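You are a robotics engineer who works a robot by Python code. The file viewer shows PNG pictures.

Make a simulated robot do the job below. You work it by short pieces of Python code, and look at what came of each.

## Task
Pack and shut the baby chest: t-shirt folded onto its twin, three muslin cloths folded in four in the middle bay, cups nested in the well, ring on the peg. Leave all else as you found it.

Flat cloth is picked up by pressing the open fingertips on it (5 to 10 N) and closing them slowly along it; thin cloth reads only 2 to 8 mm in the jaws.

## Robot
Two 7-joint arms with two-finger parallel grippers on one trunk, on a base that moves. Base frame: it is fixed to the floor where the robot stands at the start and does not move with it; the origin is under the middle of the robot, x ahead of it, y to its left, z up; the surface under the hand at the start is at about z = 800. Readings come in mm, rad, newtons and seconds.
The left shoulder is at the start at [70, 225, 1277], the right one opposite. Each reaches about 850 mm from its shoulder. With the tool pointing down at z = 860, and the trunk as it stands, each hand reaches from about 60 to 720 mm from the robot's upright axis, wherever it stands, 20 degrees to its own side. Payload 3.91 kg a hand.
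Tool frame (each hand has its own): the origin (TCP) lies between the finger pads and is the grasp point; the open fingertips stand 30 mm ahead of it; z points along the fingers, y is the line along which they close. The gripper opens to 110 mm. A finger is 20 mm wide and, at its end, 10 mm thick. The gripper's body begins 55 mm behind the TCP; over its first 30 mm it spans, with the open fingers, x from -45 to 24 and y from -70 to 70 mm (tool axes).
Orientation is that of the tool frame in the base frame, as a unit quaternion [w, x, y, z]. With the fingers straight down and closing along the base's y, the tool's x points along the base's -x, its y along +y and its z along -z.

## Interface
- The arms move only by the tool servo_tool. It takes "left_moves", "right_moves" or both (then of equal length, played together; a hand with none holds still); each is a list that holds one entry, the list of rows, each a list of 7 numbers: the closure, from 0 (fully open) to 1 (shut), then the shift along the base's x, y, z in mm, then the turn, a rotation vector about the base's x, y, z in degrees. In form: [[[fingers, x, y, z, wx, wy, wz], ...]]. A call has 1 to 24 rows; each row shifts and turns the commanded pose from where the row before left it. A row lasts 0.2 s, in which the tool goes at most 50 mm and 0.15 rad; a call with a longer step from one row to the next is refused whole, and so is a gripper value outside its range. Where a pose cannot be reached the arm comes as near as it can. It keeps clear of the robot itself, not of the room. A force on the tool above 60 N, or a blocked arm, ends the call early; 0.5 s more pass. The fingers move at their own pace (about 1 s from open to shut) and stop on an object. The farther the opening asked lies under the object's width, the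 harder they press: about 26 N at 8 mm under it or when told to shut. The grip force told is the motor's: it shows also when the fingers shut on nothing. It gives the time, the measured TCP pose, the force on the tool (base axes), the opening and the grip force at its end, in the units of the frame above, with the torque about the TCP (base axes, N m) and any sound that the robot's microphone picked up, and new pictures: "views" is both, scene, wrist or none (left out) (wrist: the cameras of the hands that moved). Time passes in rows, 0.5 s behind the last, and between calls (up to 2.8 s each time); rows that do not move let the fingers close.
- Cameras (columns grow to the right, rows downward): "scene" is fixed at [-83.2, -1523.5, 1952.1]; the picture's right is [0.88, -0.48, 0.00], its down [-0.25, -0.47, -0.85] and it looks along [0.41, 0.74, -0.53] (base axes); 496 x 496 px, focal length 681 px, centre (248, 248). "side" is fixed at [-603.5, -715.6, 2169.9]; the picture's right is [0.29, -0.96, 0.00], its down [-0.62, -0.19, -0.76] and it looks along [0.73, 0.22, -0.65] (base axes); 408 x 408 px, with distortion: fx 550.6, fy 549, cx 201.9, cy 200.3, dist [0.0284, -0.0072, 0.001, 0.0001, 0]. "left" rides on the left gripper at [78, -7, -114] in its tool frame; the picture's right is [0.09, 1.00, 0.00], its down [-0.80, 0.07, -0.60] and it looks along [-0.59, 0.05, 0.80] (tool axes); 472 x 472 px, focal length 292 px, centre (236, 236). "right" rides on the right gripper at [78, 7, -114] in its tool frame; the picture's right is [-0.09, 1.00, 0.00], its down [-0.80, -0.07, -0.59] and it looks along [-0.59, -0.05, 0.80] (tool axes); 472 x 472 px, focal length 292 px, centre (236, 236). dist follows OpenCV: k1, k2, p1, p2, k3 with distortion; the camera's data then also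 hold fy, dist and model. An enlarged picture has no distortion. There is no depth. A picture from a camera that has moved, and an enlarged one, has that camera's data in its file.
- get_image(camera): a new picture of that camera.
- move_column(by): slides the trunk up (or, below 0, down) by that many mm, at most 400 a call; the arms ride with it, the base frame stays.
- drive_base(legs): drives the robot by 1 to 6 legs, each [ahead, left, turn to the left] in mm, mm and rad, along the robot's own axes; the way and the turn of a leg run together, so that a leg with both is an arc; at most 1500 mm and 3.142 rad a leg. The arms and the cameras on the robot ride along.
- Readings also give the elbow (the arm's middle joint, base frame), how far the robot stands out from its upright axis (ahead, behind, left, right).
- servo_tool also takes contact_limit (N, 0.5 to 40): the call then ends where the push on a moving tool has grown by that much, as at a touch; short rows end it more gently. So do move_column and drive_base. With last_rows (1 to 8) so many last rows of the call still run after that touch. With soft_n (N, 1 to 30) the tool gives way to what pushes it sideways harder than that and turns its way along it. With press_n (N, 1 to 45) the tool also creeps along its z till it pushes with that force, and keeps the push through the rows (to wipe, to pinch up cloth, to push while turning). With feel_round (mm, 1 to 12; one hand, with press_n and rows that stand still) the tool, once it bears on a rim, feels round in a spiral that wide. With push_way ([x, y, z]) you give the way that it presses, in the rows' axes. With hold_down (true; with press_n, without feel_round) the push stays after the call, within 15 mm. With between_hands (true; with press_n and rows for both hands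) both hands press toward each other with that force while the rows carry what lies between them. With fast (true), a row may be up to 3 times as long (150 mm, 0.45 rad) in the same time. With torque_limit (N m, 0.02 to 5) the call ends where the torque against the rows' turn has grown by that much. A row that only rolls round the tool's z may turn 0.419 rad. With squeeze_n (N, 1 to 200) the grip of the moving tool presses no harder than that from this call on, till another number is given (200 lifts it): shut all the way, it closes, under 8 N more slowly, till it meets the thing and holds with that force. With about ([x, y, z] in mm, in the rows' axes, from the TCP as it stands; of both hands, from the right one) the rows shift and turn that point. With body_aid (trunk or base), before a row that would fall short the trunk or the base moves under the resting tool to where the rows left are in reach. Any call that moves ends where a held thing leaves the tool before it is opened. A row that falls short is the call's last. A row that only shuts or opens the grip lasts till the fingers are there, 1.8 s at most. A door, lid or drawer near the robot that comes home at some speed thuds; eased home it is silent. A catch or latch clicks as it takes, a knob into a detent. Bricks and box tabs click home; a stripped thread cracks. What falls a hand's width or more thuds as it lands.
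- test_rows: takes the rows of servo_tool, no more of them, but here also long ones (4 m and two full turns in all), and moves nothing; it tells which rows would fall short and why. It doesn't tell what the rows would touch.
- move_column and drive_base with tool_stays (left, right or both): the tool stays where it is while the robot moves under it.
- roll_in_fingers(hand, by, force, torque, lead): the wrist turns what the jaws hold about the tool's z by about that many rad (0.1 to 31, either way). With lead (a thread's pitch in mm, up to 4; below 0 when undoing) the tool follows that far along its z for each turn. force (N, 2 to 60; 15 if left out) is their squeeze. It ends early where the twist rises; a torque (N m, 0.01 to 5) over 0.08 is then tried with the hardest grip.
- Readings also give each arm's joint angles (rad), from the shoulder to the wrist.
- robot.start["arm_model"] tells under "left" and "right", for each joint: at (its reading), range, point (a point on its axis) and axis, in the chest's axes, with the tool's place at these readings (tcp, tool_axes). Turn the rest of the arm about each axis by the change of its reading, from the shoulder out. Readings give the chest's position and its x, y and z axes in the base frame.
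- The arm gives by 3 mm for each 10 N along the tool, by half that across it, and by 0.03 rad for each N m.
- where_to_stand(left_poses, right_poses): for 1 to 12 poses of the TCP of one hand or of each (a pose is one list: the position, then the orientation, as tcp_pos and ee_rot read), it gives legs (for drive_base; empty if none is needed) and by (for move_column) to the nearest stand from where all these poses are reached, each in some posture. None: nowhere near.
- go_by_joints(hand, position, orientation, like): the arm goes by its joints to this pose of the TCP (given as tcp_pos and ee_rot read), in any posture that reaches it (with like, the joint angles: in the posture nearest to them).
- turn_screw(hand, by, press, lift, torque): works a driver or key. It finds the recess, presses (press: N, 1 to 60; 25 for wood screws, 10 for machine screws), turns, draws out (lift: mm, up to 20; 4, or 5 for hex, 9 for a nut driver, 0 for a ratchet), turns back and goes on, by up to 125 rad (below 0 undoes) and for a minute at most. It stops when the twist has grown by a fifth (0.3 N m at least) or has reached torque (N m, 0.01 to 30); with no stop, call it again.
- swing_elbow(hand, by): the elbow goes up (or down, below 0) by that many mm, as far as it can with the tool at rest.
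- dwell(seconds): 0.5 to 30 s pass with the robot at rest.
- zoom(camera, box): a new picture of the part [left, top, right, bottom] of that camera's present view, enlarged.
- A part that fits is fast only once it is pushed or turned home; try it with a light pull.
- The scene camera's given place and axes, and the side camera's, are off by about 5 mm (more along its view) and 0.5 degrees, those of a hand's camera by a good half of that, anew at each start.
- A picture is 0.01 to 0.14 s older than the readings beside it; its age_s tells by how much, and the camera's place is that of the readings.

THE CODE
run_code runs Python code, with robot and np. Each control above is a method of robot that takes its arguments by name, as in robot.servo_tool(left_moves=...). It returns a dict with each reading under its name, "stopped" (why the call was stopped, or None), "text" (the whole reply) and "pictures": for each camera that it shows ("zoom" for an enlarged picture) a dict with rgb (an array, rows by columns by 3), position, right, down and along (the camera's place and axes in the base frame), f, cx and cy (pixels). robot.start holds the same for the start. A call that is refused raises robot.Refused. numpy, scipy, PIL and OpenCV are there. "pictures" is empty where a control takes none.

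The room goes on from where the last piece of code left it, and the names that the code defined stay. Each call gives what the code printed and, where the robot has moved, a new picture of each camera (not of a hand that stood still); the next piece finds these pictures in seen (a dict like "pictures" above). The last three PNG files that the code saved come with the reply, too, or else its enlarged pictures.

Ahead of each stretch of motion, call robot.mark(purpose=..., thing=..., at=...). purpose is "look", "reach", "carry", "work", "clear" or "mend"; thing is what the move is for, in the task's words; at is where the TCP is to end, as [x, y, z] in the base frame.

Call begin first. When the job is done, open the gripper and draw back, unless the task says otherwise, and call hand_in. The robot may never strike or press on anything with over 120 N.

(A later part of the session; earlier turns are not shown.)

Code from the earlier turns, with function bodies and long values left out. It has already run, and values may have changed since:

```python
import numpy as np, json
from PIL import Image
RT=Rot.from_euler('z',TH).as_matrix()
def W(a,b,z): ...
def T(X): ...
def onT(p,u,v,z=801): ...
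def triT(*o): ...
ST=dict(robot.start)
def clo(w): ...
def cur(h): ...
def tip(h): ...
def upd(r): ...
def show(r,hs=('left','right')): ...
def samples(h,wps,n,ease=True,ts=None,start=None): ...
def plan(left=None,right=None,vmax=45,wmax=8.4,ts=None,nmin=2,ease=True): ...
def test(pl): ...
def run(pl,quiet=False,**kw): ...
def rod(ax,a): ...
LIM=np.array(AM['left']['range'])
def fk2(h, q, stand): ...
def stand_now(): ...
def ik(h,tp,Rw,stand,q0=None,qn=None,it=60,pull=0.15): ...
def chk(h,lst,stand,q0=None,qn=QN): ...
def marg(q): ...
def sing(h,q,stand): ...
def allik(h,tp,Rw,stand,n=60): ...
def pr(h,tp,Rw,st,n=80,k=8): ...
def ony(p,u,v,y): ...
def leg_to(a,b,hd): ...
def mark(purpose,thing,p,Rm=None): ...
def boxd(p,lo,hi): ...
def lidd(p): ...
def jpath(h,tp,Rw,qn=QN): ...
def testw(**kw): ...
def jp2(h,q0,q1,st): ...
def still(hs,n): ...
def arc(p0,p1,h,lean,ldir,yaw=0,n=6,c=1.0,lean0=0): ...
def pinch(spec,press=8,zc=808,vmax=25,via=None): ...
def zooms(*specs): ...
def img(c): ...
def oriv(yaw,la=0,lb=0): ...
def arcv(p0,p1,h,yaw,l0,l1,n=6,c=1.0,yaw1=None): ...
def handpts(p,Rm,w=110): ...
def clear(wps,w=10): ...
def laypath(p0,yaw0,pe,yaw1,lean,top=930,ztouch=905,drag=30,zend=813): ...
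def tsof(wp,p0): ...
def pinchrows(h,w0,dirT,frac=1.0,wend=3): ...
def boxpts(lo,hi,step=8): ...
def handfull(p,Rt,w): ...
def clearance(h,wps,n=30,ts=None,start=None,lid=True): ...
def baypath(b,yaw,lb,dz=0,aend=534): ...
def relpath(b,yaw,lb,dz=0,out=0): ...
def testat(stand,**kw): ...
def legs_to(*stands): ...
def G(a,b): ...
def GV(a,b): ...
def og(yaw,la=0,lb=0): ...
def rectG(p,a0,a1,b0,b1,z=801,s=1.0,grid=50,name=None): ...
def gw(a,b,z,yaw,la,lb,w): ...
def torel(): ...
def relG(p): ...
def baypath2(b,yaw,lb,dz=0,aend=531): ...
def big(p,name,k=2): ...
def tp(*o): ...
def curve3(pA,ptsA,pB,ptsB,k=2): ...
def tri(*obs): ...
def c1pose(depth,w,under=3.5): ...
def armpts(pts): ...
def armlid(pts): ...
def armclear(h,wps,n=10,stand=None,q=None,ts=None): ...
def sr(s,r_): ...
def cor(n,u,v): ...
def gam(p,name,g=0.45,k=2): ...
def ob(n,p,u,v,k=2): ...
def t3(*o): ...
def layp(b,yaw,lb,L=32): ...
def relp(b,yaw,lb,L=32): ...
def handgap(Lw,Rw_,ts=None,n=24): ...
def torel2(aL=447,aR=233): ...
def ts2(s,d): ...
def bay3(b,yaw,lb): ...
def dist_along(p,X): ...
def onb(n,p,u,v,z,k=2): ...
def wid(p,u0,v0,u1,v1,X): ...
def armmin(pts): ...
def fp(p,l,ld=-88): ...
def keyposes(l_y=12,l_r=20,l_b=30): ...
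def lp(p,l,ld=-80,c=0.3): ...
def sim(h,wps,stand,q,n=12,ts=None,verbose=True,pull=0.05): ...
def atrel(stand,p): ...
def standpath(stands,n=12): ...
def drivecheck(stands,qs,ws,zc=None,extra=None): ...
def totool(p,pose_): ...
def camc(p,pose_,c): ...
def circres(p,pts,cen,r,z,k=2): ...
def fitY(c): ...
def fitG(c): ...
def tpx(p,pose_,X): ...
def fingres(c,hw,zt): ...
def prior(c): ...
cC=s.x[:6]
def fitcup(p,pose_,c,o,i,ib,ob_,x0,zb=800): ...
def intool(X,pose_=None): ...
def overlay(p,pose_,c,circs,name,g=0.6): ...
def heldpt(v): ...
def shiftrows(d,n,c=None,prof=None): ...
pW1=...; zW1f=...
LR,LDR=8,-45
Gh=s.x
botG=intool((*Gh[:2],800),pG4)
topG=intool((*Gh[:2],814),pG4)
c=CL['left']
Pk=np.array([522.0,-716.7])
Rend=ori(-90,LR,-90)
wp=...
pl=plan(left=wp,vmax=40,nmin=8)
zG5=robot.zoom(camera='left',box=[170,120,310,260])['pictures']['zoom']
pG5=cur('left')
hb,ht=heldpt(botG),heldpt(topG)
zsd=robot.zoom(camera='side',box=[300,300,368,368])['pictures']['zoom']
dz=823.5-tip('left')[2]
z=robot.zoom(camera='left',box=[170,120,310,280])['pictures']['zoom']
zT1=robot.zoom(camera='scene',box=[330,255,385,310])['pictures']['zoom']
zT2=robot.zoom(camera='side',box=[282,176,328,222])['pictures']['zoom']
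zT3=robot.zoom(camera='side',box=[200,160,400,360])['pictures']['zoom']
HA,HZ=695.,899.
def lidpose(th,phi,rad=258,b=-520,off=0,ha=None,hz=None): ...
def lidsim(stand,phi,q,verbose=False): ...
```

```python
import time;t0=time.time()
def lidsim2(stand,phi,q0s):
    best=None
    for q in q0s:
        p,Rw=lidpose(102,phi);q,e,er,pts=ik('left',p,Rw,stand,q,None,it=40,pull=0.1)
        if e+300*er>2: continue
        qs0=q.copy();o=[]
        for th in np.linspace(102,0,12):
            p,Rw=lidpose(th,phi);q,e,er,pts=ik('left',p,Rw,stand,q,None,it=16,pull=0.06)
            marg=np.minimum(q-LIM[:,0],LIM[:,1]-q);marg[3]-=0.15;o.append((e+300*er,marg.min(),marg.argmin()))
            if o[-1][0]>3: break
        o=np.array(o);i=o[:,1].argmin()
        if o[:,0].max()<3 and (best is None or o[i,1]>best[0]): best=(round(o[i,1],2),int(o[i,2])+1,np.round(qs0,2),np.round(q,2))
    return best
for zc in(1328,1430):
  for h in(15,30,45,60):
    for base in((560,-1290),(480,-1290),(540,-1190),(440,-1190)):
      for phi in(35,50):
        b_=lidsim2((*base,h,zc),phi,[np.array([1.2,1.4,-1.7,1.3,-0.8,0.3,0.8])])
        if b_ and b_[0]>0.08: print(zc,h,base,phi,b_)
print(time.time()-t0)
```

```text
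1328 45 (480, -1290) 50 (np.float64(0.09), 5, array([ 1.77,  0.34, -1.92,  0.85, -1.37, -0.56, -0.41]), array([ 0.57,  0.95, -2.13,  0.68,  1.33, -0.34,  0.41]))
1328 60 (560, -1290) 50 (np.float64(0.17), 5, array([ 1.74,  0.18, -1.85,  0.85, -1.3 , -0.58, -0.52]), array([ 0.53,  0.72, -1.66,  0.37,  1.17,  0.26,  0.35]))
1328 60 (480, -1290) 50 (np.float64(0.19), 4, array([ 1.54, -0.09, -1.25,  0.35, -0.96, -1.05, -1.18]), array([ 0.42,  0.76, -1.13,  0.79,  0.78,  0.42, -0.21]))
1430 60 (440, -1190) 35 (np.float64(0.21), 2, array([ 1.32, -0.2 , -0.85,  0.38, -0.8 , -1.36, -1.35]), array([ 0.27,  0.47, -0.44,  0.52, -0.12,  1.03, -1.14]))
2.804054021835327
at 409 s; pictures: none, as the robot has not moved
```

```python
def tabpose(th,tilt,piv=261,dp=7.,b=-520,off=3.5,ha=None,hz=None):
    """pivot piv mm out along the lid from the hinge, off mm toward its outer face; fingertip dp beyond the pivot; tool leans tilt deg toward -a"""
    ha=HA if ha is None else ha;hz=HZ if hz is None else hz
    t=np.radians(th);r_=np.array([-np.cos(t),0,np.sin(t)]);n=np.array([np.sin(t),0,np.cos(t)])
    Rw=oriv(0,-tilt,0);return tuple(np.array([ha,b,hz])+piv*r_+off*n+dp*T(Rw[:,2])),Rw
def tilt_of(th): return 25*(1-th/102)
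o=clo(64);st=stand_now()
wA=[lp((521,-716,868),LR,-90,o),((528,-712,935),oriv(-84,0,-6),o),((590,-640,1110),oriv(-45,-4,-3),clo(72)),((680,-552,1208),oriv(-10,-3,0),clo(80)),((742,-520,1202),oriv(0,0,0),clo(82))]
q1,_=sim('left',wA,st,np.array(ST['left_joint angles']),30)
pl=plan(left=wA,vmax=42,nmin=8);t=test(pl)
for S3 in[(510,-1275,0),(480,-1255,-8),(540,-1280,10),(500,-1240,0)]:
    q=q1.copy()
    for s_ in standpath([st,S3],8): q,e,er,pts=ik('left',wA[-1][0],wA[-1][1],(*s_,1328),q,None,it=20,pull=0.05)
    o_=[]
    for th in np.linspace(102,0,18):
        p,Rw=tabpose(th,tilt_of(th));q,e,er,pts=ik('left',p,Rw,(*S3,1328),q,None,it=20,pull=0.05);o_.append([e+300*er,*q])
    o_=np.array(o_);print(S3,'err',o_[:,0].max().round(),'min',o_[:,1:].min(0),'max',o_[:,1:].max(0))
    drivecheck([st,S3],{'left':q1,'right':np.array(ST['right_joint angles'])},{'left':82,'right':36})
```

```text
err 953 amax 858 armlid -17 handlid 25 wall 19 q [-1.15, 1.31, -2.57, 0.33, -0.78, -2.0, -0.84] elb [ 717. -849. 1308.]
16 rows: left hand would fall short: row 6, 7, 8, 9, 10, 11, 12 (row 6: joint 3, 5 at its end (1 is at the shoulder); short by 11.0 mm and 0.035 rad; another posture of the arm reaches the last pose; with body_aid the robot looks for a place from which the rows are in reach)
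(510, -1275, 0) err 241.0 min [ 2.94  2.08 -2.28  0.76  0.34 -2.01 -2.39] max [ 2.97  2.39 -0.84  1.39  0.69 -1.74 -1.8 ]
{'Llid': 18, 'Lwall': 292, 'Ltarp': 339, 'Lpole': 503, 'Rlid': 591, 'Rwall': 622, 'Rtarp': 198, 'Rpole': 162, 'base': 193}
(480, -1255, -8) err 661.0 min [-1.15  0.73 -2.57  0.33 -1.47 -2.01 -1.23] max [-0.37  2.07 -1.67  1.36 -1.03 -1.69 -0.45]
{'Llid': 17, 'Lwall': 292, 'Ltarp': 333, 'Lpole': 503, 'Rlid': 603, 'Rwall': 630, 'Rtarp': 203, 'Rpole': 167, 'base': 173}
(540, -1280, 10) err 368.0 min [ 2.97  2.12 -2.51  0.55  0.55 -2.01 -2.96] max [ 2.97  2.37 -1.18  1.38  1.03 -1.7  -1.78]
{'Llid': 17, 'Lwall': 292, 'Ltarp': 348, 'Lpole': 505, 'Rlid': 553, 'Rwall': 592, 'Rtarp': 185, 'Rpole': 148, 'base': 198}
(500, -1240, 0) err 717.0 min [-1.15  0.8  -2.57  0.17 -1.47 -2.01 -1.01] max [-0.19  2.33 -1.46  1.58 -1.32 -1.84 -0.52]
{'Llid': 18, 'Lwall': 292, 'Ltarp': 340, 'Lpole': 506, 'Rlid': 556, 'Rwall': 588, 'Rtarp': 199, 'Rpole': 162, 'base': 158}
at 409 s; pictures: scene, side
```

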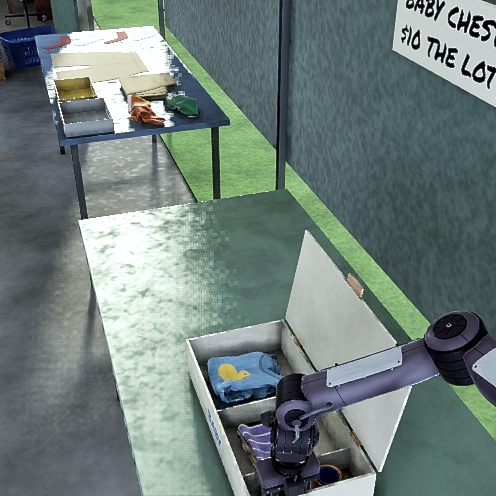

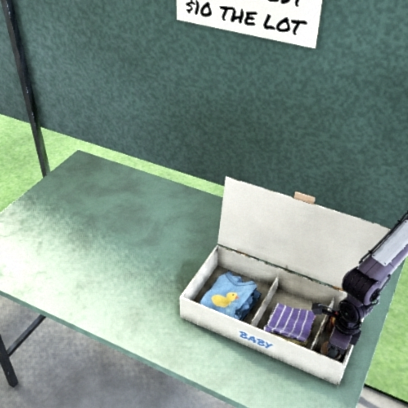

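```python
def tabpose(th,tilt,yaw=0,piv=261,dp=7.,b=-520,off=3.5,ha=None,hz=None):
    ha=HA if ha is None else ha;hz=HZ if hz is None else hz
    t=np.radians(th);r_=np.array([-np.cos(t),0,np.sin(t)]);n=np.array([np.sin(t),0,np.cos(t)])
    Rw=oriv(yaw,-tilt,0);return tuple(np.array([ha,b,hz])+piv*r_+off*n+dp*T(Rw[:,2])),Rw
def follow(q,lst,stand,it=14):
    mm=(9,0)
    for p,Rw in lst:
        q,e,er,pts=ik('left',p,Rw,stand,q,None,it=it,pull=0.05)
        if e+300*er>3: return None,None
        marg=np.minimum(q-LIM[:,0],LIM[:,1]-q);marg[3]-=0.2
        if marg.min()<mm[0]: mm=(round(marg.min(),2),int(marg.argmin())+1)
    return q,mm
Ph=((528,-712,935),oriv(-84,0,-6))
q0,_=sim('left',[lp((521,-716,868),LR,-90,o),(*Ph,o)],st,np.array(ST['left_joint angles']),6)
res=[];t0=time.time()
for zc in(1328,1430):
  for h in(15,30,45):
    for base in((600,-1250),(540,-1260),(600,-1170),(520,-1180),(660,-1200)):
      q=q0.copy();ok=True
      for k,s_ in enumerate(standpath([st,(*base,h)],8)):
          q,e,er,pts=ik('left',*Ph,(*s_,1328),q,None,it=14,pull=0.05)
      for z_ in np.linspace(1328,zc,3): q,e,er,pts=ik('left',*Ph,(*base,h,z_),q,None,it=14,pull=0.05)
      if e>2: continue
      for t0_,t1_ in((5,25),(20,35)):
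        stn=(*base,h,zc);ps,Rs_=tabpose(102,t0_);pre=tuple(np.array(ps)-45*T(Rs_[:,2]))
        wB=[((590,-640,1110),oriv(-45,-t0_*0.6,-3),o),((680,-552,1208),oriv(-10,-t0_,0),o),(pre,Rs_,o),(ps,Rs_,o)]
        lst=[(T(x+30*Rr[:,2]),Rr) for x,Rr,_ in samples('left',wB,14,False,None,(W(*Ph[0])-30*Ph[1][:,2],Ph[1],o))]
        qa,m1=follow(q,lst,stn)
        if qa is None: continue
        qb,m2=follow(qa,[tabpose(th,t1_+(t0_-t1_)*th/102) for th in np.linspace(102,0,12)],stn)
        if qb is None: continue
        print(zc,h,base,(t0_,t1_),m1,m2,np.round(qa,2),np.round(qb,2))
print(time.time()-t0)
```

```text
err 0 amax 848 armlid 71 handlid 103 wall 19 q [-0.75, 1.53, -2.09, 1.42, 1.23, -0.08, 0.46] elb [ 778. -852. 1313.]
1328 30 (600, -1250) (5, 25) (np.float64(0.0), 2) (np.float64(0.21), 2) [-0.56  2.36 -0.02  1.27 -0.92  0.86  1.31] [ 0.82  1.75 -1.91  1.07 -0.18  0.87  0.92]
1328 30 (600, -1250) (20, 35) (np.float64(0.0), 2) (np.float64(0.03), 3) [-0.29  2.19 -0.16  1.41 -0.72  0.78  1.36] [ 1.42  1.74 -2.53  0.94  0.07  1.03  1.03]
1328 30 (540, -1260) (5, 25) (np.float64(0.05), 2) (np.float64(0.11), 2) [-0.79  2.46  0.13  1.06 -0.92  0.94  1.34] [ 0.59  1.71 -1.57  1.12 -0.28  0.78  0.93]
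1328 30 (540, -1260) (20, 35) (np.float64(0.11), 2) (np.float64(0.33), 2) [-0.57  2.24  0.09  1.25 -0.72  0.81  1.42] [ 0.99  1.67 -2.1   1.02  0.11  0.93  1.14]
1328 30 (520, -1180) (5, 25) (np.float64(-0.11), 4) (np.float64(0.16), 2) [-0.61  2.41  0.22  1.41 -0.99  0.75  1.51] [ 0.75  1.89 -1.73  1.53 -0.26  0.55  0.95]
1328 30 (520, -1180) (20, 35) (np.float64(-0.11), 4) (np.float64(0.38), 2) [-0.38  2.19  0.1   1.58 -0.8   0.62  1.55] [ 0.97  1.89 -2.01  1.45 -0.06  0.7   0.97]
1328 45 (600, -1170) (5, 25) (np.float64(-0.08), 4) (np.float64(0.04), 2) [-0.74  2.53  0.46  1.41 -1.01  0.74  1.45] [ 0.39  1.72 -1.18  1.43 -0.5   0.57  0.75]
1328 45 (600, -1170) (20, 35) (np.float64(-0.09), 4) (np.float64(0.26), 2) [-0.6   2.31  0.37  1.58 -0.76  0.65  1.52] [ 0.55  1.7  -1.45  1.36 -0.27  0.75  0.81]
1328 45 (520, -1180) (20, 35) (np.float64(0.03), 4) (np.float64(0.1), 2) [-0.86  2.46  0.61  1.35 -0.8   0.67  1.56] [ 0.31  1.61 -1.03  1.41 -0.42  0.6   0.82]
1328 45 (660, -1200) (5, 25) (np.float64(-0.01), 4) (np.float64(0.11), 2) [-0.66  2.46  0.3   1.41 -0.98  0.77  1.33] [ 0.3   1.66 -1.12  1.17 -0.55  0.74  0.61]
1328 45 (660, -1200) (20, 35) (np.float64(-0.0), 4) (np.float64(0.31), 2) [-0.49  2.26  0.2   1.54 -0.76  0.71  1.38] [ 0.51  1.62 -1.44  1.08 -0.27  0.95  0.74]
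1430 30 (600, -1250) (5, 25) (np.float64(0.2), 2) (np.float64(0.3), 2) [-0.75  2.27  0.03  1.3  -0.73  0.7   1.41] [ 0.17  1.32 -1.69  0.58  0.53  0.89  1.47]
1430 30 (600, -1250) (20, 35) (np.float64(0.19), 2) (np.float64(-0.04), 4) [-0.52  2.1  -0.14  1.42 -0.5   0.65  1.43] [-0.02  1.08 -1.15  0.19  0.37  1.23  1.24]
1430 30 (540, -1260) (5, 25) (np.float64(0.17), 1) (np.float64(0.17), 1) [-0.98  2.37  0.23  1.09 -0.78  0.78  1.43] [ 0.19  1.37 -1.26  0.76 -0.17  0.82  0.93]
1430 30 (540, -1260) (20, 35) (np.float64(0.29), 4) (np.float64(0.09), 4) [-0.8   2.16  0.16  1.26 -0.55  0.67  1.47] [ 0.13  1.14 -1.48  0.32  0.63  1.04  1.56]
1430 30 (600, -1170) (5, 25) (np.float64(-0.02), 4) (np.float64(0.36), 2) [-0.5   2.22 -0.03  1.66 -0.79  0.51  1.53] [ 0.53  1.56 -2.12  1.12  0.48  0.61  1.3 ]
1430 30 (600, -1170) (20, 35) (np.float64(-0.02), 4) (np.float64(0.1), 3) [-0.2   2.09 -0.34  1.76 -0.55  0.46  1.5 ] [ 0.2   1.25 -2.31  0.59  1.26  0.4   1.94]
1430 30 (520, -1180) (5, 25) (np.float64(0.06), 4) (np.float64(0.24), 2) [-0.82  2.32  0.28  1.43 -0.84  0.58  1.57] [ 0.34  1.58 -1.62  1.25  0.11  0.54  1.12]
1430 30 (520, -1180) (20, 35) (np.float64(0.05), 4) (np.float64(0.46), 2) [-0.62  2.11  0.14  1.58 -0.63  0.46  1.56] [ 0.42  1.48 -1.93  1.08  0.59  0.62  1.39]
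1430 30 (660, -1200) (5, 25) (np.float64(0.02), 2) (np.float64(0.1), 4) [-0.37  2.23 -0.29  1.64 -0.69  0.57  1.43] [-0.12  1.2  -1.85  0.34  1.11  0.69  1.93]
1430 45 (600, -1170) (5, 25) (np.float64(0.09), 4) (np.float64(0.1), 2) [-0.96  2.47  0.5   1.43 -0.88  0.56  1.5 ] [ 0.08  1.4  -0.86  1.12 -0.56  0.53  0.56]
1430 45 (600, -1170) (20, 35) (np.float64(0.08), 4) (np.float64(0.3), 2) [-0.84  2.26  0.4   1.58 -0.62  0.48  1.52] [ 0.17  1.39 -1.11  1.03 -0.25  0.77  0.7 ]
1430 45 (660, -1200) (5, 25) (np.float64(0.14), 4) (np.float64(0.18), 2) [-0.87  2.39  0.34  1.43 -0.83  0.6   1.4 ] [ 0.26  1.25 -0.88  0.68 -0.86  0.66  0.19]
1430 45 (660, -1200) (20, 35) (np.float64(0.15), 4) (np.float64(0.36), 4) [-0.74  2.19  0.23  1.54 -0.59  0.56  1.4 ] [ 0.33  1.23 -1.2   0.59 -0.5   1.01  0.43]
4.689738035202026
at 409 s; pictures: none, as the robot has not moved
```

```python
def emu(stand,p,Rw):
    s=stand_now();Rz=rod((0,0,1),np.radians(s[2]-stand[2]));dz=0 if len(stand)<4 else s[3]-stand[3]
    return (tuple(Rz@(np.array(p,float)-[stand[0],stand[1],0])+[s[0],s[1],dz]),Rz@Rw)
def seq(stn,t0_,t1_):
    ps,Rs_=tabpose(102,t0_);pre=tuple(np.array(ps)-45*T(Rs_[:,2]))
    wB=[((575,-640,1090),oriv(-45,-t0_*0.6,-3),o),((665,-550,1185),oriv(-10,-t0_,0),o),(pre,Rs_,o),(ps,Rs_,o)]
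    arcw=[tabpose(th,t1_+(t0_-t1_)*th/102) for th in np.linspace(102,0,11)[1:]]
    return wB,arcw
for base,h in(((540,-1260),30),((450,-1230),30),((450,-1200),45),((380,-1190),35),((330,-1160),45),((400,-1250),20)):
    for t0_,t1_ in((25,35),(40,45)):
        stn=(*base,h,1328);wB,arcw=seq(stn,t0_,t1_)
        q=q0.copy();mm=9
        for s_ in standpath([st,stn[:3]],8):
            q,e,er,pts=ik('left',*Ph,(*s_,1328),q,None,it=14,pull=0.05);mm=min(mm,np.minimum(q-LIM[:,0],LIM[:,1]-q).min())
        lst=[(T(x+30*Rr[:,2]),Rr) for x,Rr,_ in samples('left',wB,14,False,None,(W(*Ph[0])-30*Ph[1][:,2],Ph[1],o))]
        qa,m1=follow(q,lst,stn);qb,m2=(None,None) if qa is None else follow(qa,arcw,stn)
        print(base,h,t0_,t1_,round(mm,2),m1,m2,qa,qb)
        testw(left=[Ph]+[emu((*s_,1328),*Ph) for s_ in standpath([st,stn[:3]],5)]+[emu(stn,w[0],w[1]) for w in wB+arcw])
```

```text
(540, -1260) 30 25 35 0.13 (np.float64(0.09), 2) (np.float64(0.44), 2) [-0.49  2.19  0.01  1.31 -0.6   0.79  1.47] [ 0.92  1.67 -2.06  1.02  0.15  0.93  1.17]
every row is in reach
(540, -1260) 30 40 45 0.13 (np.float64(0.1), 2) None [-0.25  1.99 -0.14  1.41 -0.44  0.72  1.45] None
left hand would fall short: row 20 (row 20: joint 3 at its end (1 is at the shoulder); short by 20.0 mm and 0.0 rad; another posture of the arm reaches the last pose; with body_aid the robot looks for a place from which the rows are in reach)
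(450, -1230) 30 25 35 0.13 (np.float64(0.12), 4) (np.float64(0.4), 2) [-0.73  2.28  0.31  1.25 -0.65  0.73  1.58] [ 0.66  1.71 -1.62  1.31 -0.09  0.69  1.09]
every row is in reach
(450, -1230) 30 40 45 0.13 (np.float64(0.11), 4) (np.float64(0.58), 3) [-0.6   2.05  0.27  1.4  -0.45  0.6   1.58] [ 0.86  1.66 -1.99  1.2   0.35  0.8   1.31]
every row is in reach
(450, -1200) 45 25 35 0.02 None None None None
every row is in reach
(450, -1200) 45 40 45 0.02 (np.float64(0.14), 1) (np.float64(0.26), 1) [-1.01  2.38  0.7   1.3  -0.42  0.59  1.67] [-0.02  1.27 -0.28  1.21 -0.84  0.53  0.49]
every row is in reach
(380, -1190) 35 25 35 0.04 (np.float64(0.06), 2) (np.float64(0.13), 5) [-0.99  2.5   0.64  1.1  -0.72  0.69  1.66] [-0.39  1.1   0.32  1.37 -1.07  0.13  0.51]
every row is in reach
(380, -1190) 35 40 45 0.04 (np.float64(0.17), 4) (np.float64(0.19), 5) [-0.92  2.29  0.59  1.33 -0.41  0.53  1.74] [-0.43  1.04  0.38  1.31 -1.02  0.29  0.41]
every row is in reach
(330, -1160) 45 25 35 0.0 None None None None
left hand would fall short: row 6, 7, 9, 10, 11 (row 6: joint 1, 2 at its end (1 is at the shoulder); short by 39.0 mm and 0.052 rad; another posture of the arm reaches the last pose; with body_aid the robot looks for a place from which the rows are in reach)
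(330, -1160) 45 40 45 0.0 None None None None
left hand would fall short: row 6, 10, 20 (row 6: joint 1, 2 at its end (1 is at the shoulder); short by 39.0 mm and 0.052 rad; another posture of the arm reaches the last pose; with body_aid the robot looks for a place from which the rows are in reach)
(400, -1250) 20 25 35 0.14 (np.float64(0.17), 4) (np.float64(0.45), 2) [-0.64  2.2   0.12  1.15 -0.62  0.78  1.59] [ 0.96  1.78 -2.02  1.25  0.05  0.72  1.21]
every row is in reach
(400, -1250) 20 40 45 0.14 (np.float64(0.17), 4) (np.float64(0.01), 3) [-0.41  1.97  0.04  1.3  -0.48  0.63  1.55] [ 1.4   1.76 -2.55  1.13  0.4   0.81  1.38]
every row is in reach
at 409 s; pictures: scene, side
```

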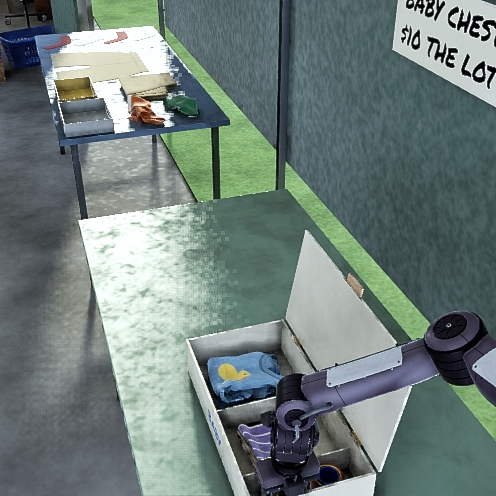

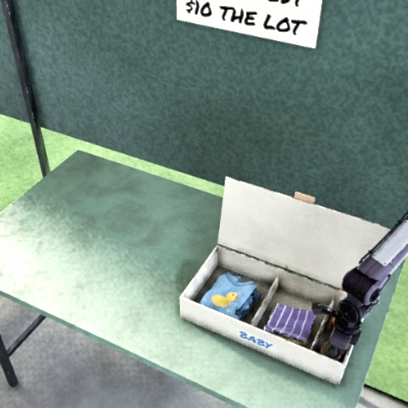

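```python
S3=(430,-1245,24);stn=(*S3,1328)
wB,arcw=seq(stn,28,38)
testw(left=[Ph]+[emu((*s_,1328),*Ph) for s_ in standpath([st,S3],5)]+[emu(stn,w[0],w[1]) for w in wB+arcw])
mark('clear','ring',*Ph)
r=run({'left':[[o,0,0,0,0,0,0]]},quiet=True);print(r['left_grip_width'],[l for l in r['text'].split('\n') if 'sound' in l or 'hear' in l])
pl=plan(left=[lp((521,-716,868),LR,-90,o),(*Ph,o)],vmax=28,nmin=5)
r=run(pl)
zE=img('left');pE=cur('left');gam(zE,'a.png',0.6)
zsd=robot.zoom(camera='side',box=[300,300,368,368])['pictures']['zoom'];big(zsd,'c.png')
q=np.array(ST['left_joint angles']);cl_=[]
for s_ in standpath([stand_now(),S3],10):
    q,e,er,pts=ik('left',*Ph,(*s_,1328),q,None,it=14,pull=0.05);cl_.append(round(armlid(pts)))
print(cl_);drivecheck([stand_now(),S3],{'left':q,'right':np.array(ST['right_joint angles'])},{'left':64,'right':36})
```

```text
every row is in reach
64.3 []
t 411.6 stopped None
left tip [ 528.5  -712.65  935.58] F [-1.3  0.8 -1.1] w 64.3 gf 0.1 q [-0.72, 1.52, -2.13, 1.43, 1.25, -0.1, 0.45] elb [ 777.88 -850.93 1312.  ]
["left joints allow a turn about the tool's z of: [3.491, -2.443]"]
[133, 150, 150, 150, 150, 150, 150, 150, 150, 150]
{'Llid': -20, 'Lwall': 37, 'Ltarp': 83, 'Lpole': 419, 'Rlid': 412, 'Rwall': 457, 'Rtarp': 197, 'Rpole': 158, 'base': 163}
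at 412 s; pictures: scene, left, side, a.png, c.png
```

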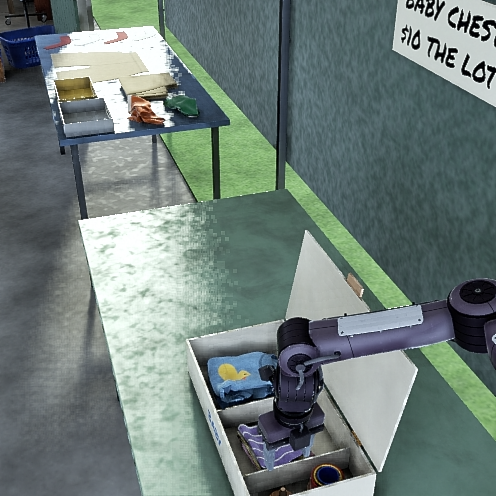

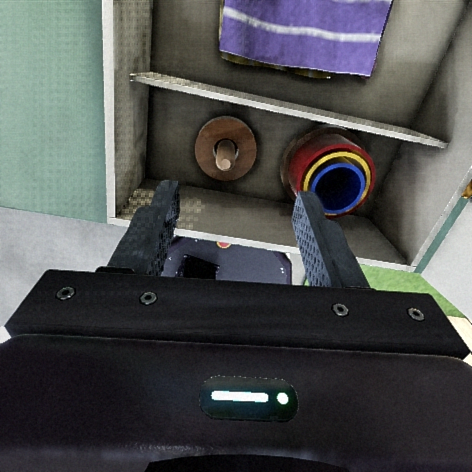

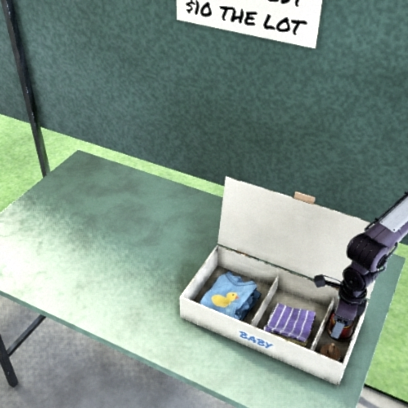

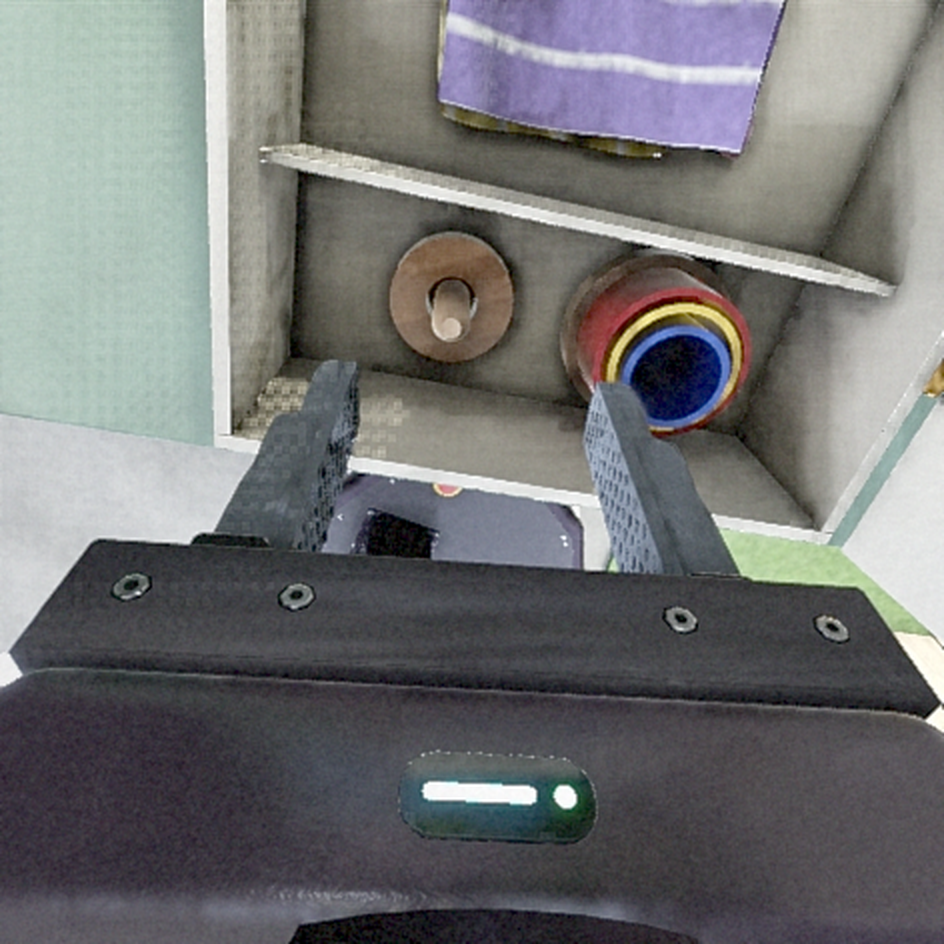

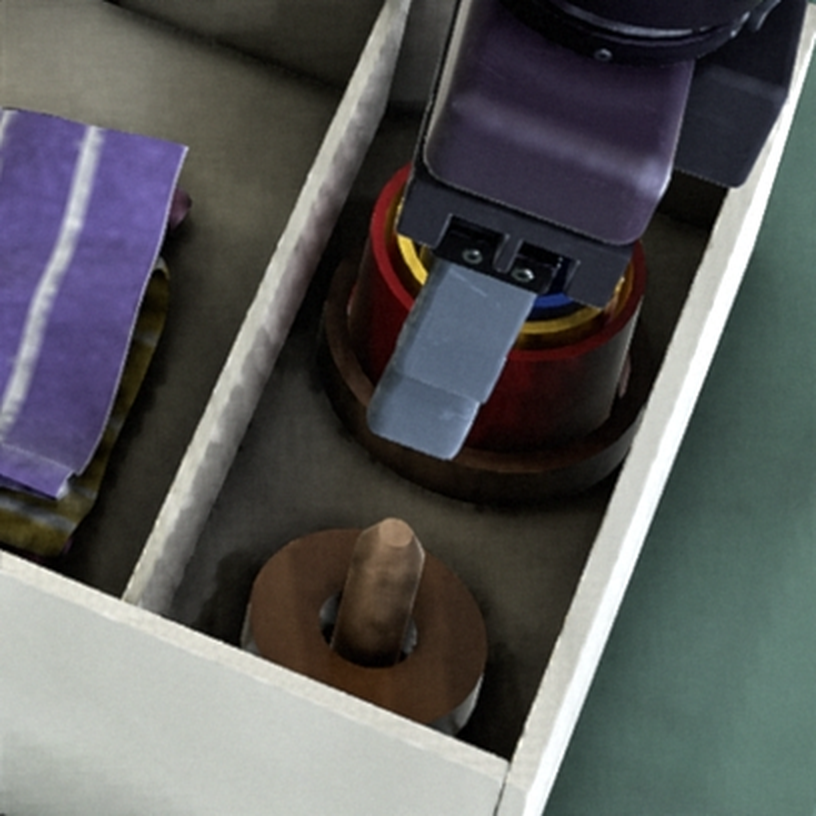

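```python
zE2=robot.zoom(camera='left',box=[372,180,472,280])['pictures']['zoom'];gam(zE2,'a.png',0.7)
a=np.asarray(zW1f['rgb']).astype(np.uint8)[105:235,310:440];Image.fromarray(a).resize((910,910),Image.BICUBIC).save('b.png')
A,B_=camc(zE,pE,cC),camc(zW1f,pW1,cC)
for n,e_,w_ in[('back-right corner',(828,543),(679,443)),('lid corner',(841,546),(692,449)),('hinge end',(932,393),(743,248)),('div2 back',(893,293),(702,146))]:
    print(n,triT((A,e_[0]/2,e_[1]/2),(B_,w_[0]/2,w_[1]/2)))
for z in(893,896,899): print(z,'front-right',onT(A,107,223,z),'front edge',onT(A,102,0,z),'back-right',onT(A,414,271.5,z))
```

```text
back-right corner (array([ 690.79, -767.21,  893.63]), [0.05, 0.05])
lid corner (array([ 695.77, -767.81,  894.96]), [0.86, 0.86])
hinge end (array([ 693.24, -698.08,  895.4 ]), [0.68, 0.68])
div2 back (array([ 683.38, -670.92,  865.38]), [0.28, 0.28])
893 front-right [ 441.7  -764.75  893.  ] front edge [ 443.06 -632.71  893.  ] back-right [ 691.39 -767.54  893.  ]
896 front-right [ 442.78 -762.97  896.  ] front edge [ 444.12 -632.98  896.  ] back-right [ 688.6  -765.71  896.  ]
899 front-right [ 443.87 -761.18  899.  ] front edge [ 445.18 -633.24  899.  ] back-right [ 685.81 -763.88  899.  ]
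at 412 s; pictures: a.png, b.png
```

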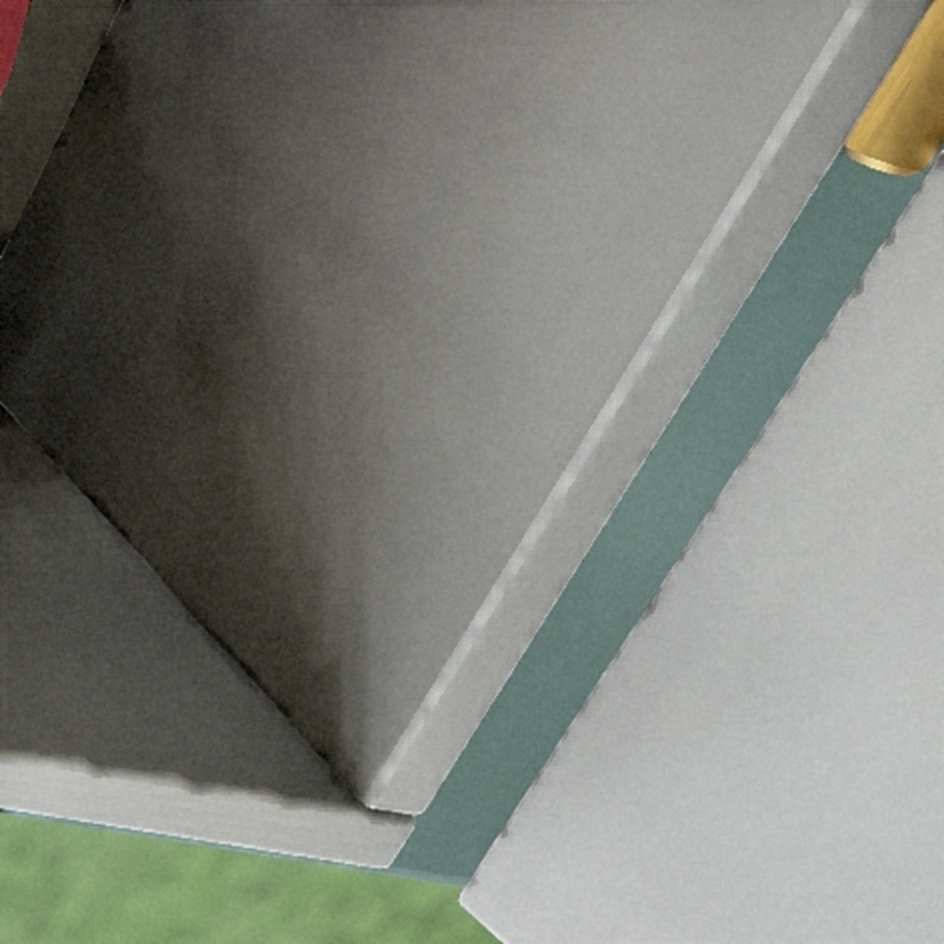

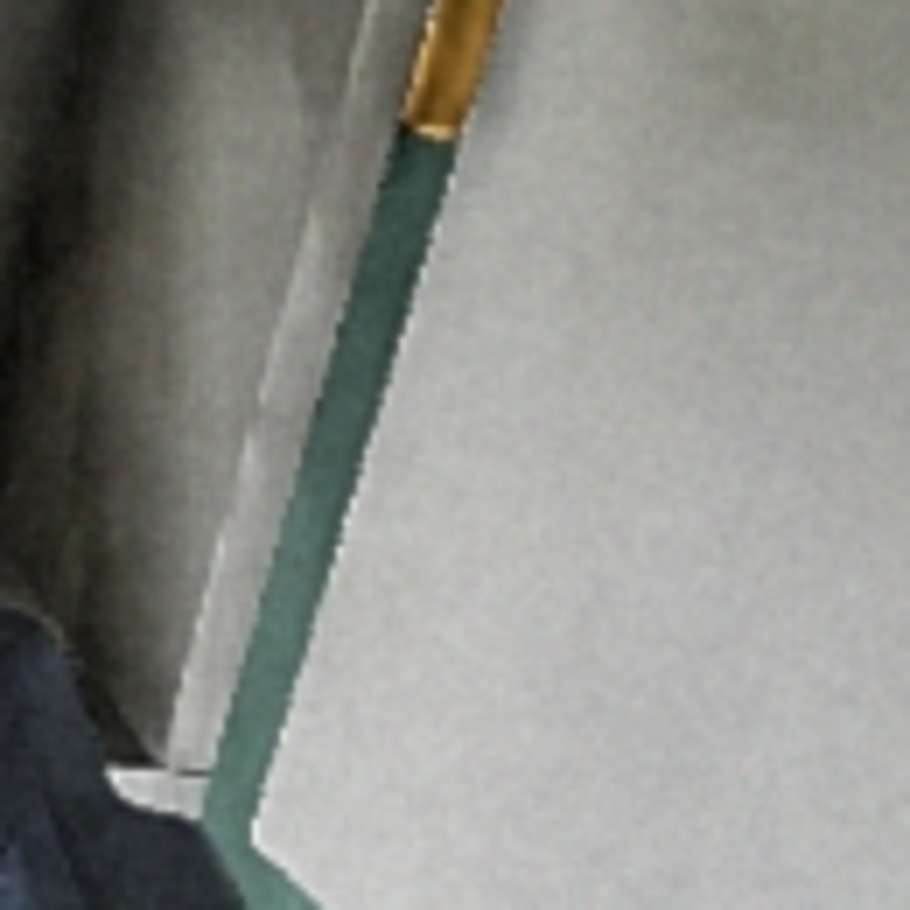

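```python
HA,HZ=693.5,894.5
mark('reach','tab of the lid',(745,-520,1155),oriv(0,-28,0))
r=upd(robot.drive_base(legs=legs_to(S3),tool_stays='left'));show(r);print(stand_now())
zC=robot.zoom(camera='side',box=[170,225,390,390])['pictures']['zoom'];big(zC,'a.png')
```

```text
t 417.4 stopped None
left tip [ 543.78 -712.7   935.26] F [-1.9  0.9 -0.1] w 64.3 gf 0.0 q [-0.67, 2.57, -0.52, 2.18, -0.1, 0.02, 0.5] elb [ 500.7  -786.63 1510.  ]
right tip [  752.69 -1242.07   964.86] F [-0.8  1.5 -0.5] w 35.5 gf 0.0 q [1.41, 0.91, -1.72, 2.38, -1.29, -0.25, 1.42] elb [  855.11 -1555.14  1293.  ]
[]
(np.float64(436.4540808578386), np.float64(-1243.2740306555668), np.float64(22.90614194946969), 1326.7)
at 417 s; pictures: scene, right, left, side, a.png
```

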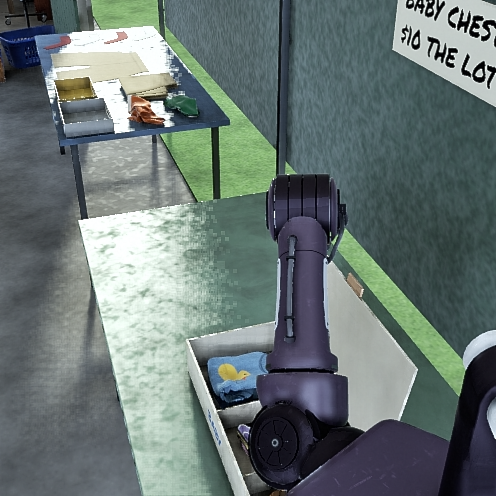

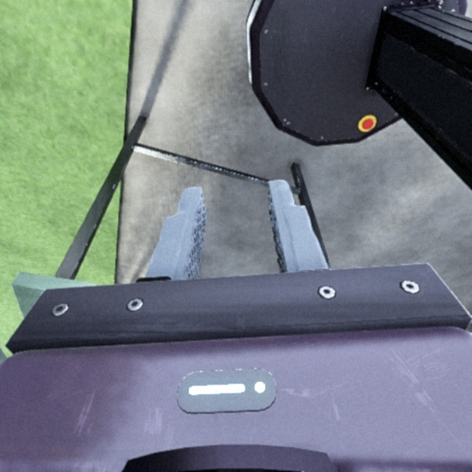

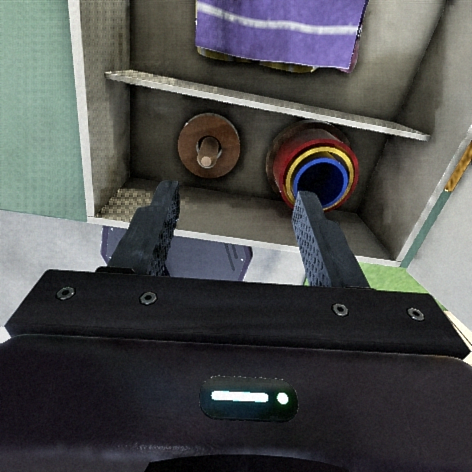

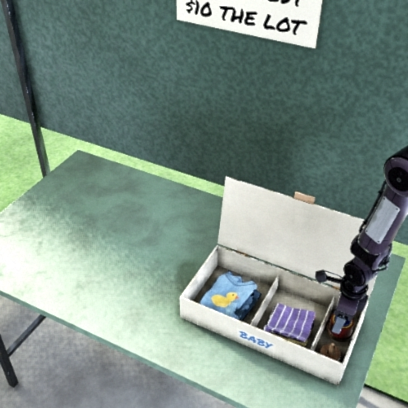

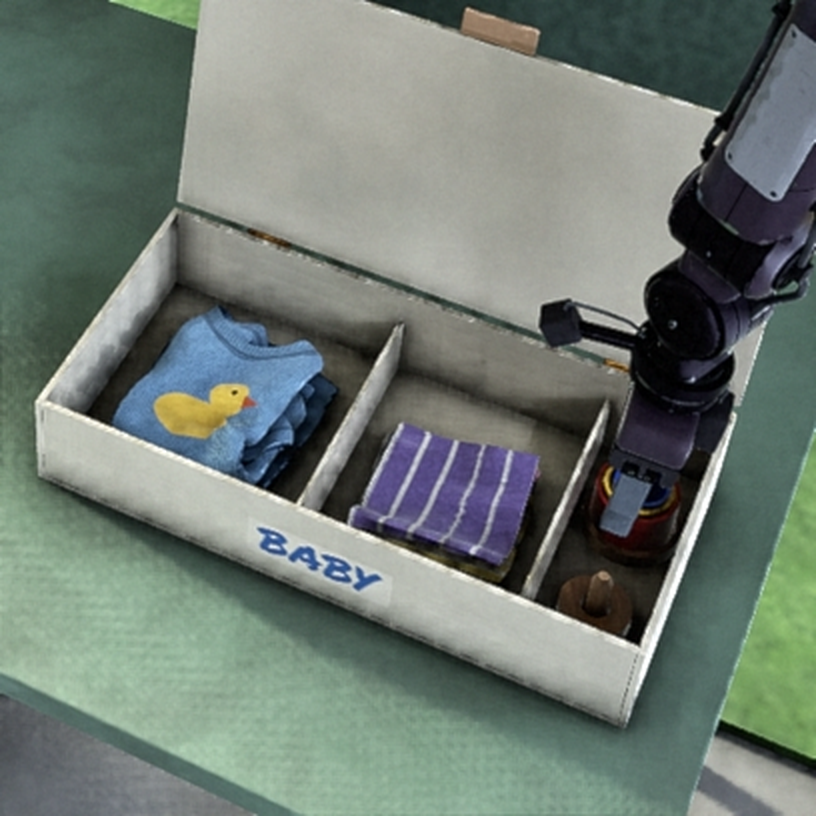

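```python
zE3=img('left');pE3=cur('left');A3=camc(zE3,pE3,cC)
print('check',onT(A3,207,160.5,856.2),onT(A3,87.5,221,893.6),onT(A3,400.5,266.5,893.6))
st=stand_now();T0,T1=28,38
ps,Rs_=tabpose(100,T0,piv=267,b=-519);pre=tuple(np.array(ps)-42*T(Rs_[:,2]));print(ps,pre)
o=clo(84)
wB=[((565,-620,985),oriv(-62,-8,-4),clo(70)),((605,-545,1095),oriv(-30,-18,-2),clo(78)),((675,-521,1185),oriv(-6,-26,0),o),(pre,Rs_,o)]
q1,_=sim('left',wB,st,np.array(ST['left_joint angles']),24)
arcw=[tabpose(th,T1+(T0-T1)*th/100,piv=267,b=-519) for th in np.linspace(100,0,13)]
print(follow(q1,arcw,st))
pl=plan(left=wB,vmax=40,nmin=8);t=test(pl)
testw(left=[(w[0],w[1]) for w in wB]+arcw)
```

```text
check [ 521.97 -716.39  856.2 ] [ 442.09 -763.6   893.6 ] [ 690.7 -767.4  893.6]
(np.float64(746.5971915121144), np.float64(-519.0), np.float64(1150.6552682824129)) (np.float64(726.879385875107), np.float64(-519.0), np.float64(1187.7390671824878))
 err 0 amax 699 armlid 131 handlid 19 wall 63 q [-0.36, 2.11, 0.08, 1.29, -0.82, 0.73, 1.42] elb [ 380. -743. 1464.]
(array([ 1.19,  1.79, -2.24,  1.2 ,  0.08,  0.79,  1.15]), (np.float64(0.33), 3))
14 rows: every row is in reach
every row is in reach
at 417 s; pictures: scene, side
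```

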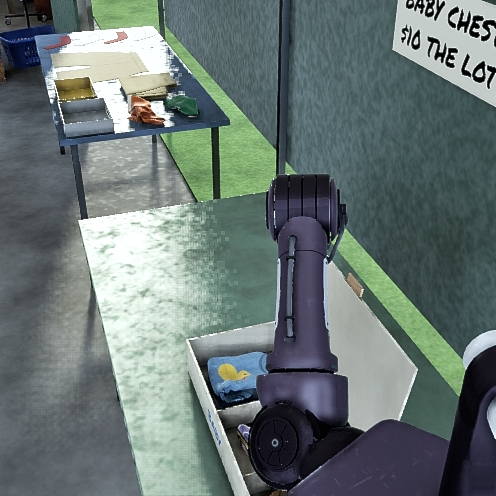

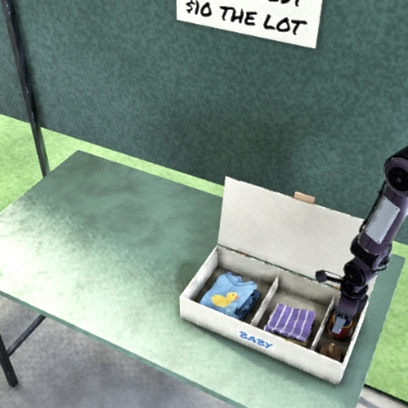

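```python
r=run(pl)
zT4=robot.zoom(camera='left',box=[140,90,340,290])['pictures']['zoom'];pT4=cur('left');gam(zT4,'a.png',0.7)
zT5=robot.zoom(camera='side',box=[270,155,338,223])['pictures']['zoom'];big(zT5,'b.png')
zT6=robot.zoom(camera='scene',box=[315,240,398,323])['pictures']['zoom'];big(zT6,'c.png')
```

```text
t 420.6 stopped None
left tip [ 727.07 -518.37 1187.35] F [-2.   2.1 -1.7] w 83.8 gf 0.0 q [-0.29, 2.2, -0.13, 1.35, -0.58, 0.8, 1.59] elb [ 382.93 -757.44 1490.  ]
["left joints allow a turn about the tool's z of: [5.236, -1.745]"]
at 421 s; pictures: scene, left, side, a.png, b.png, c.png
```

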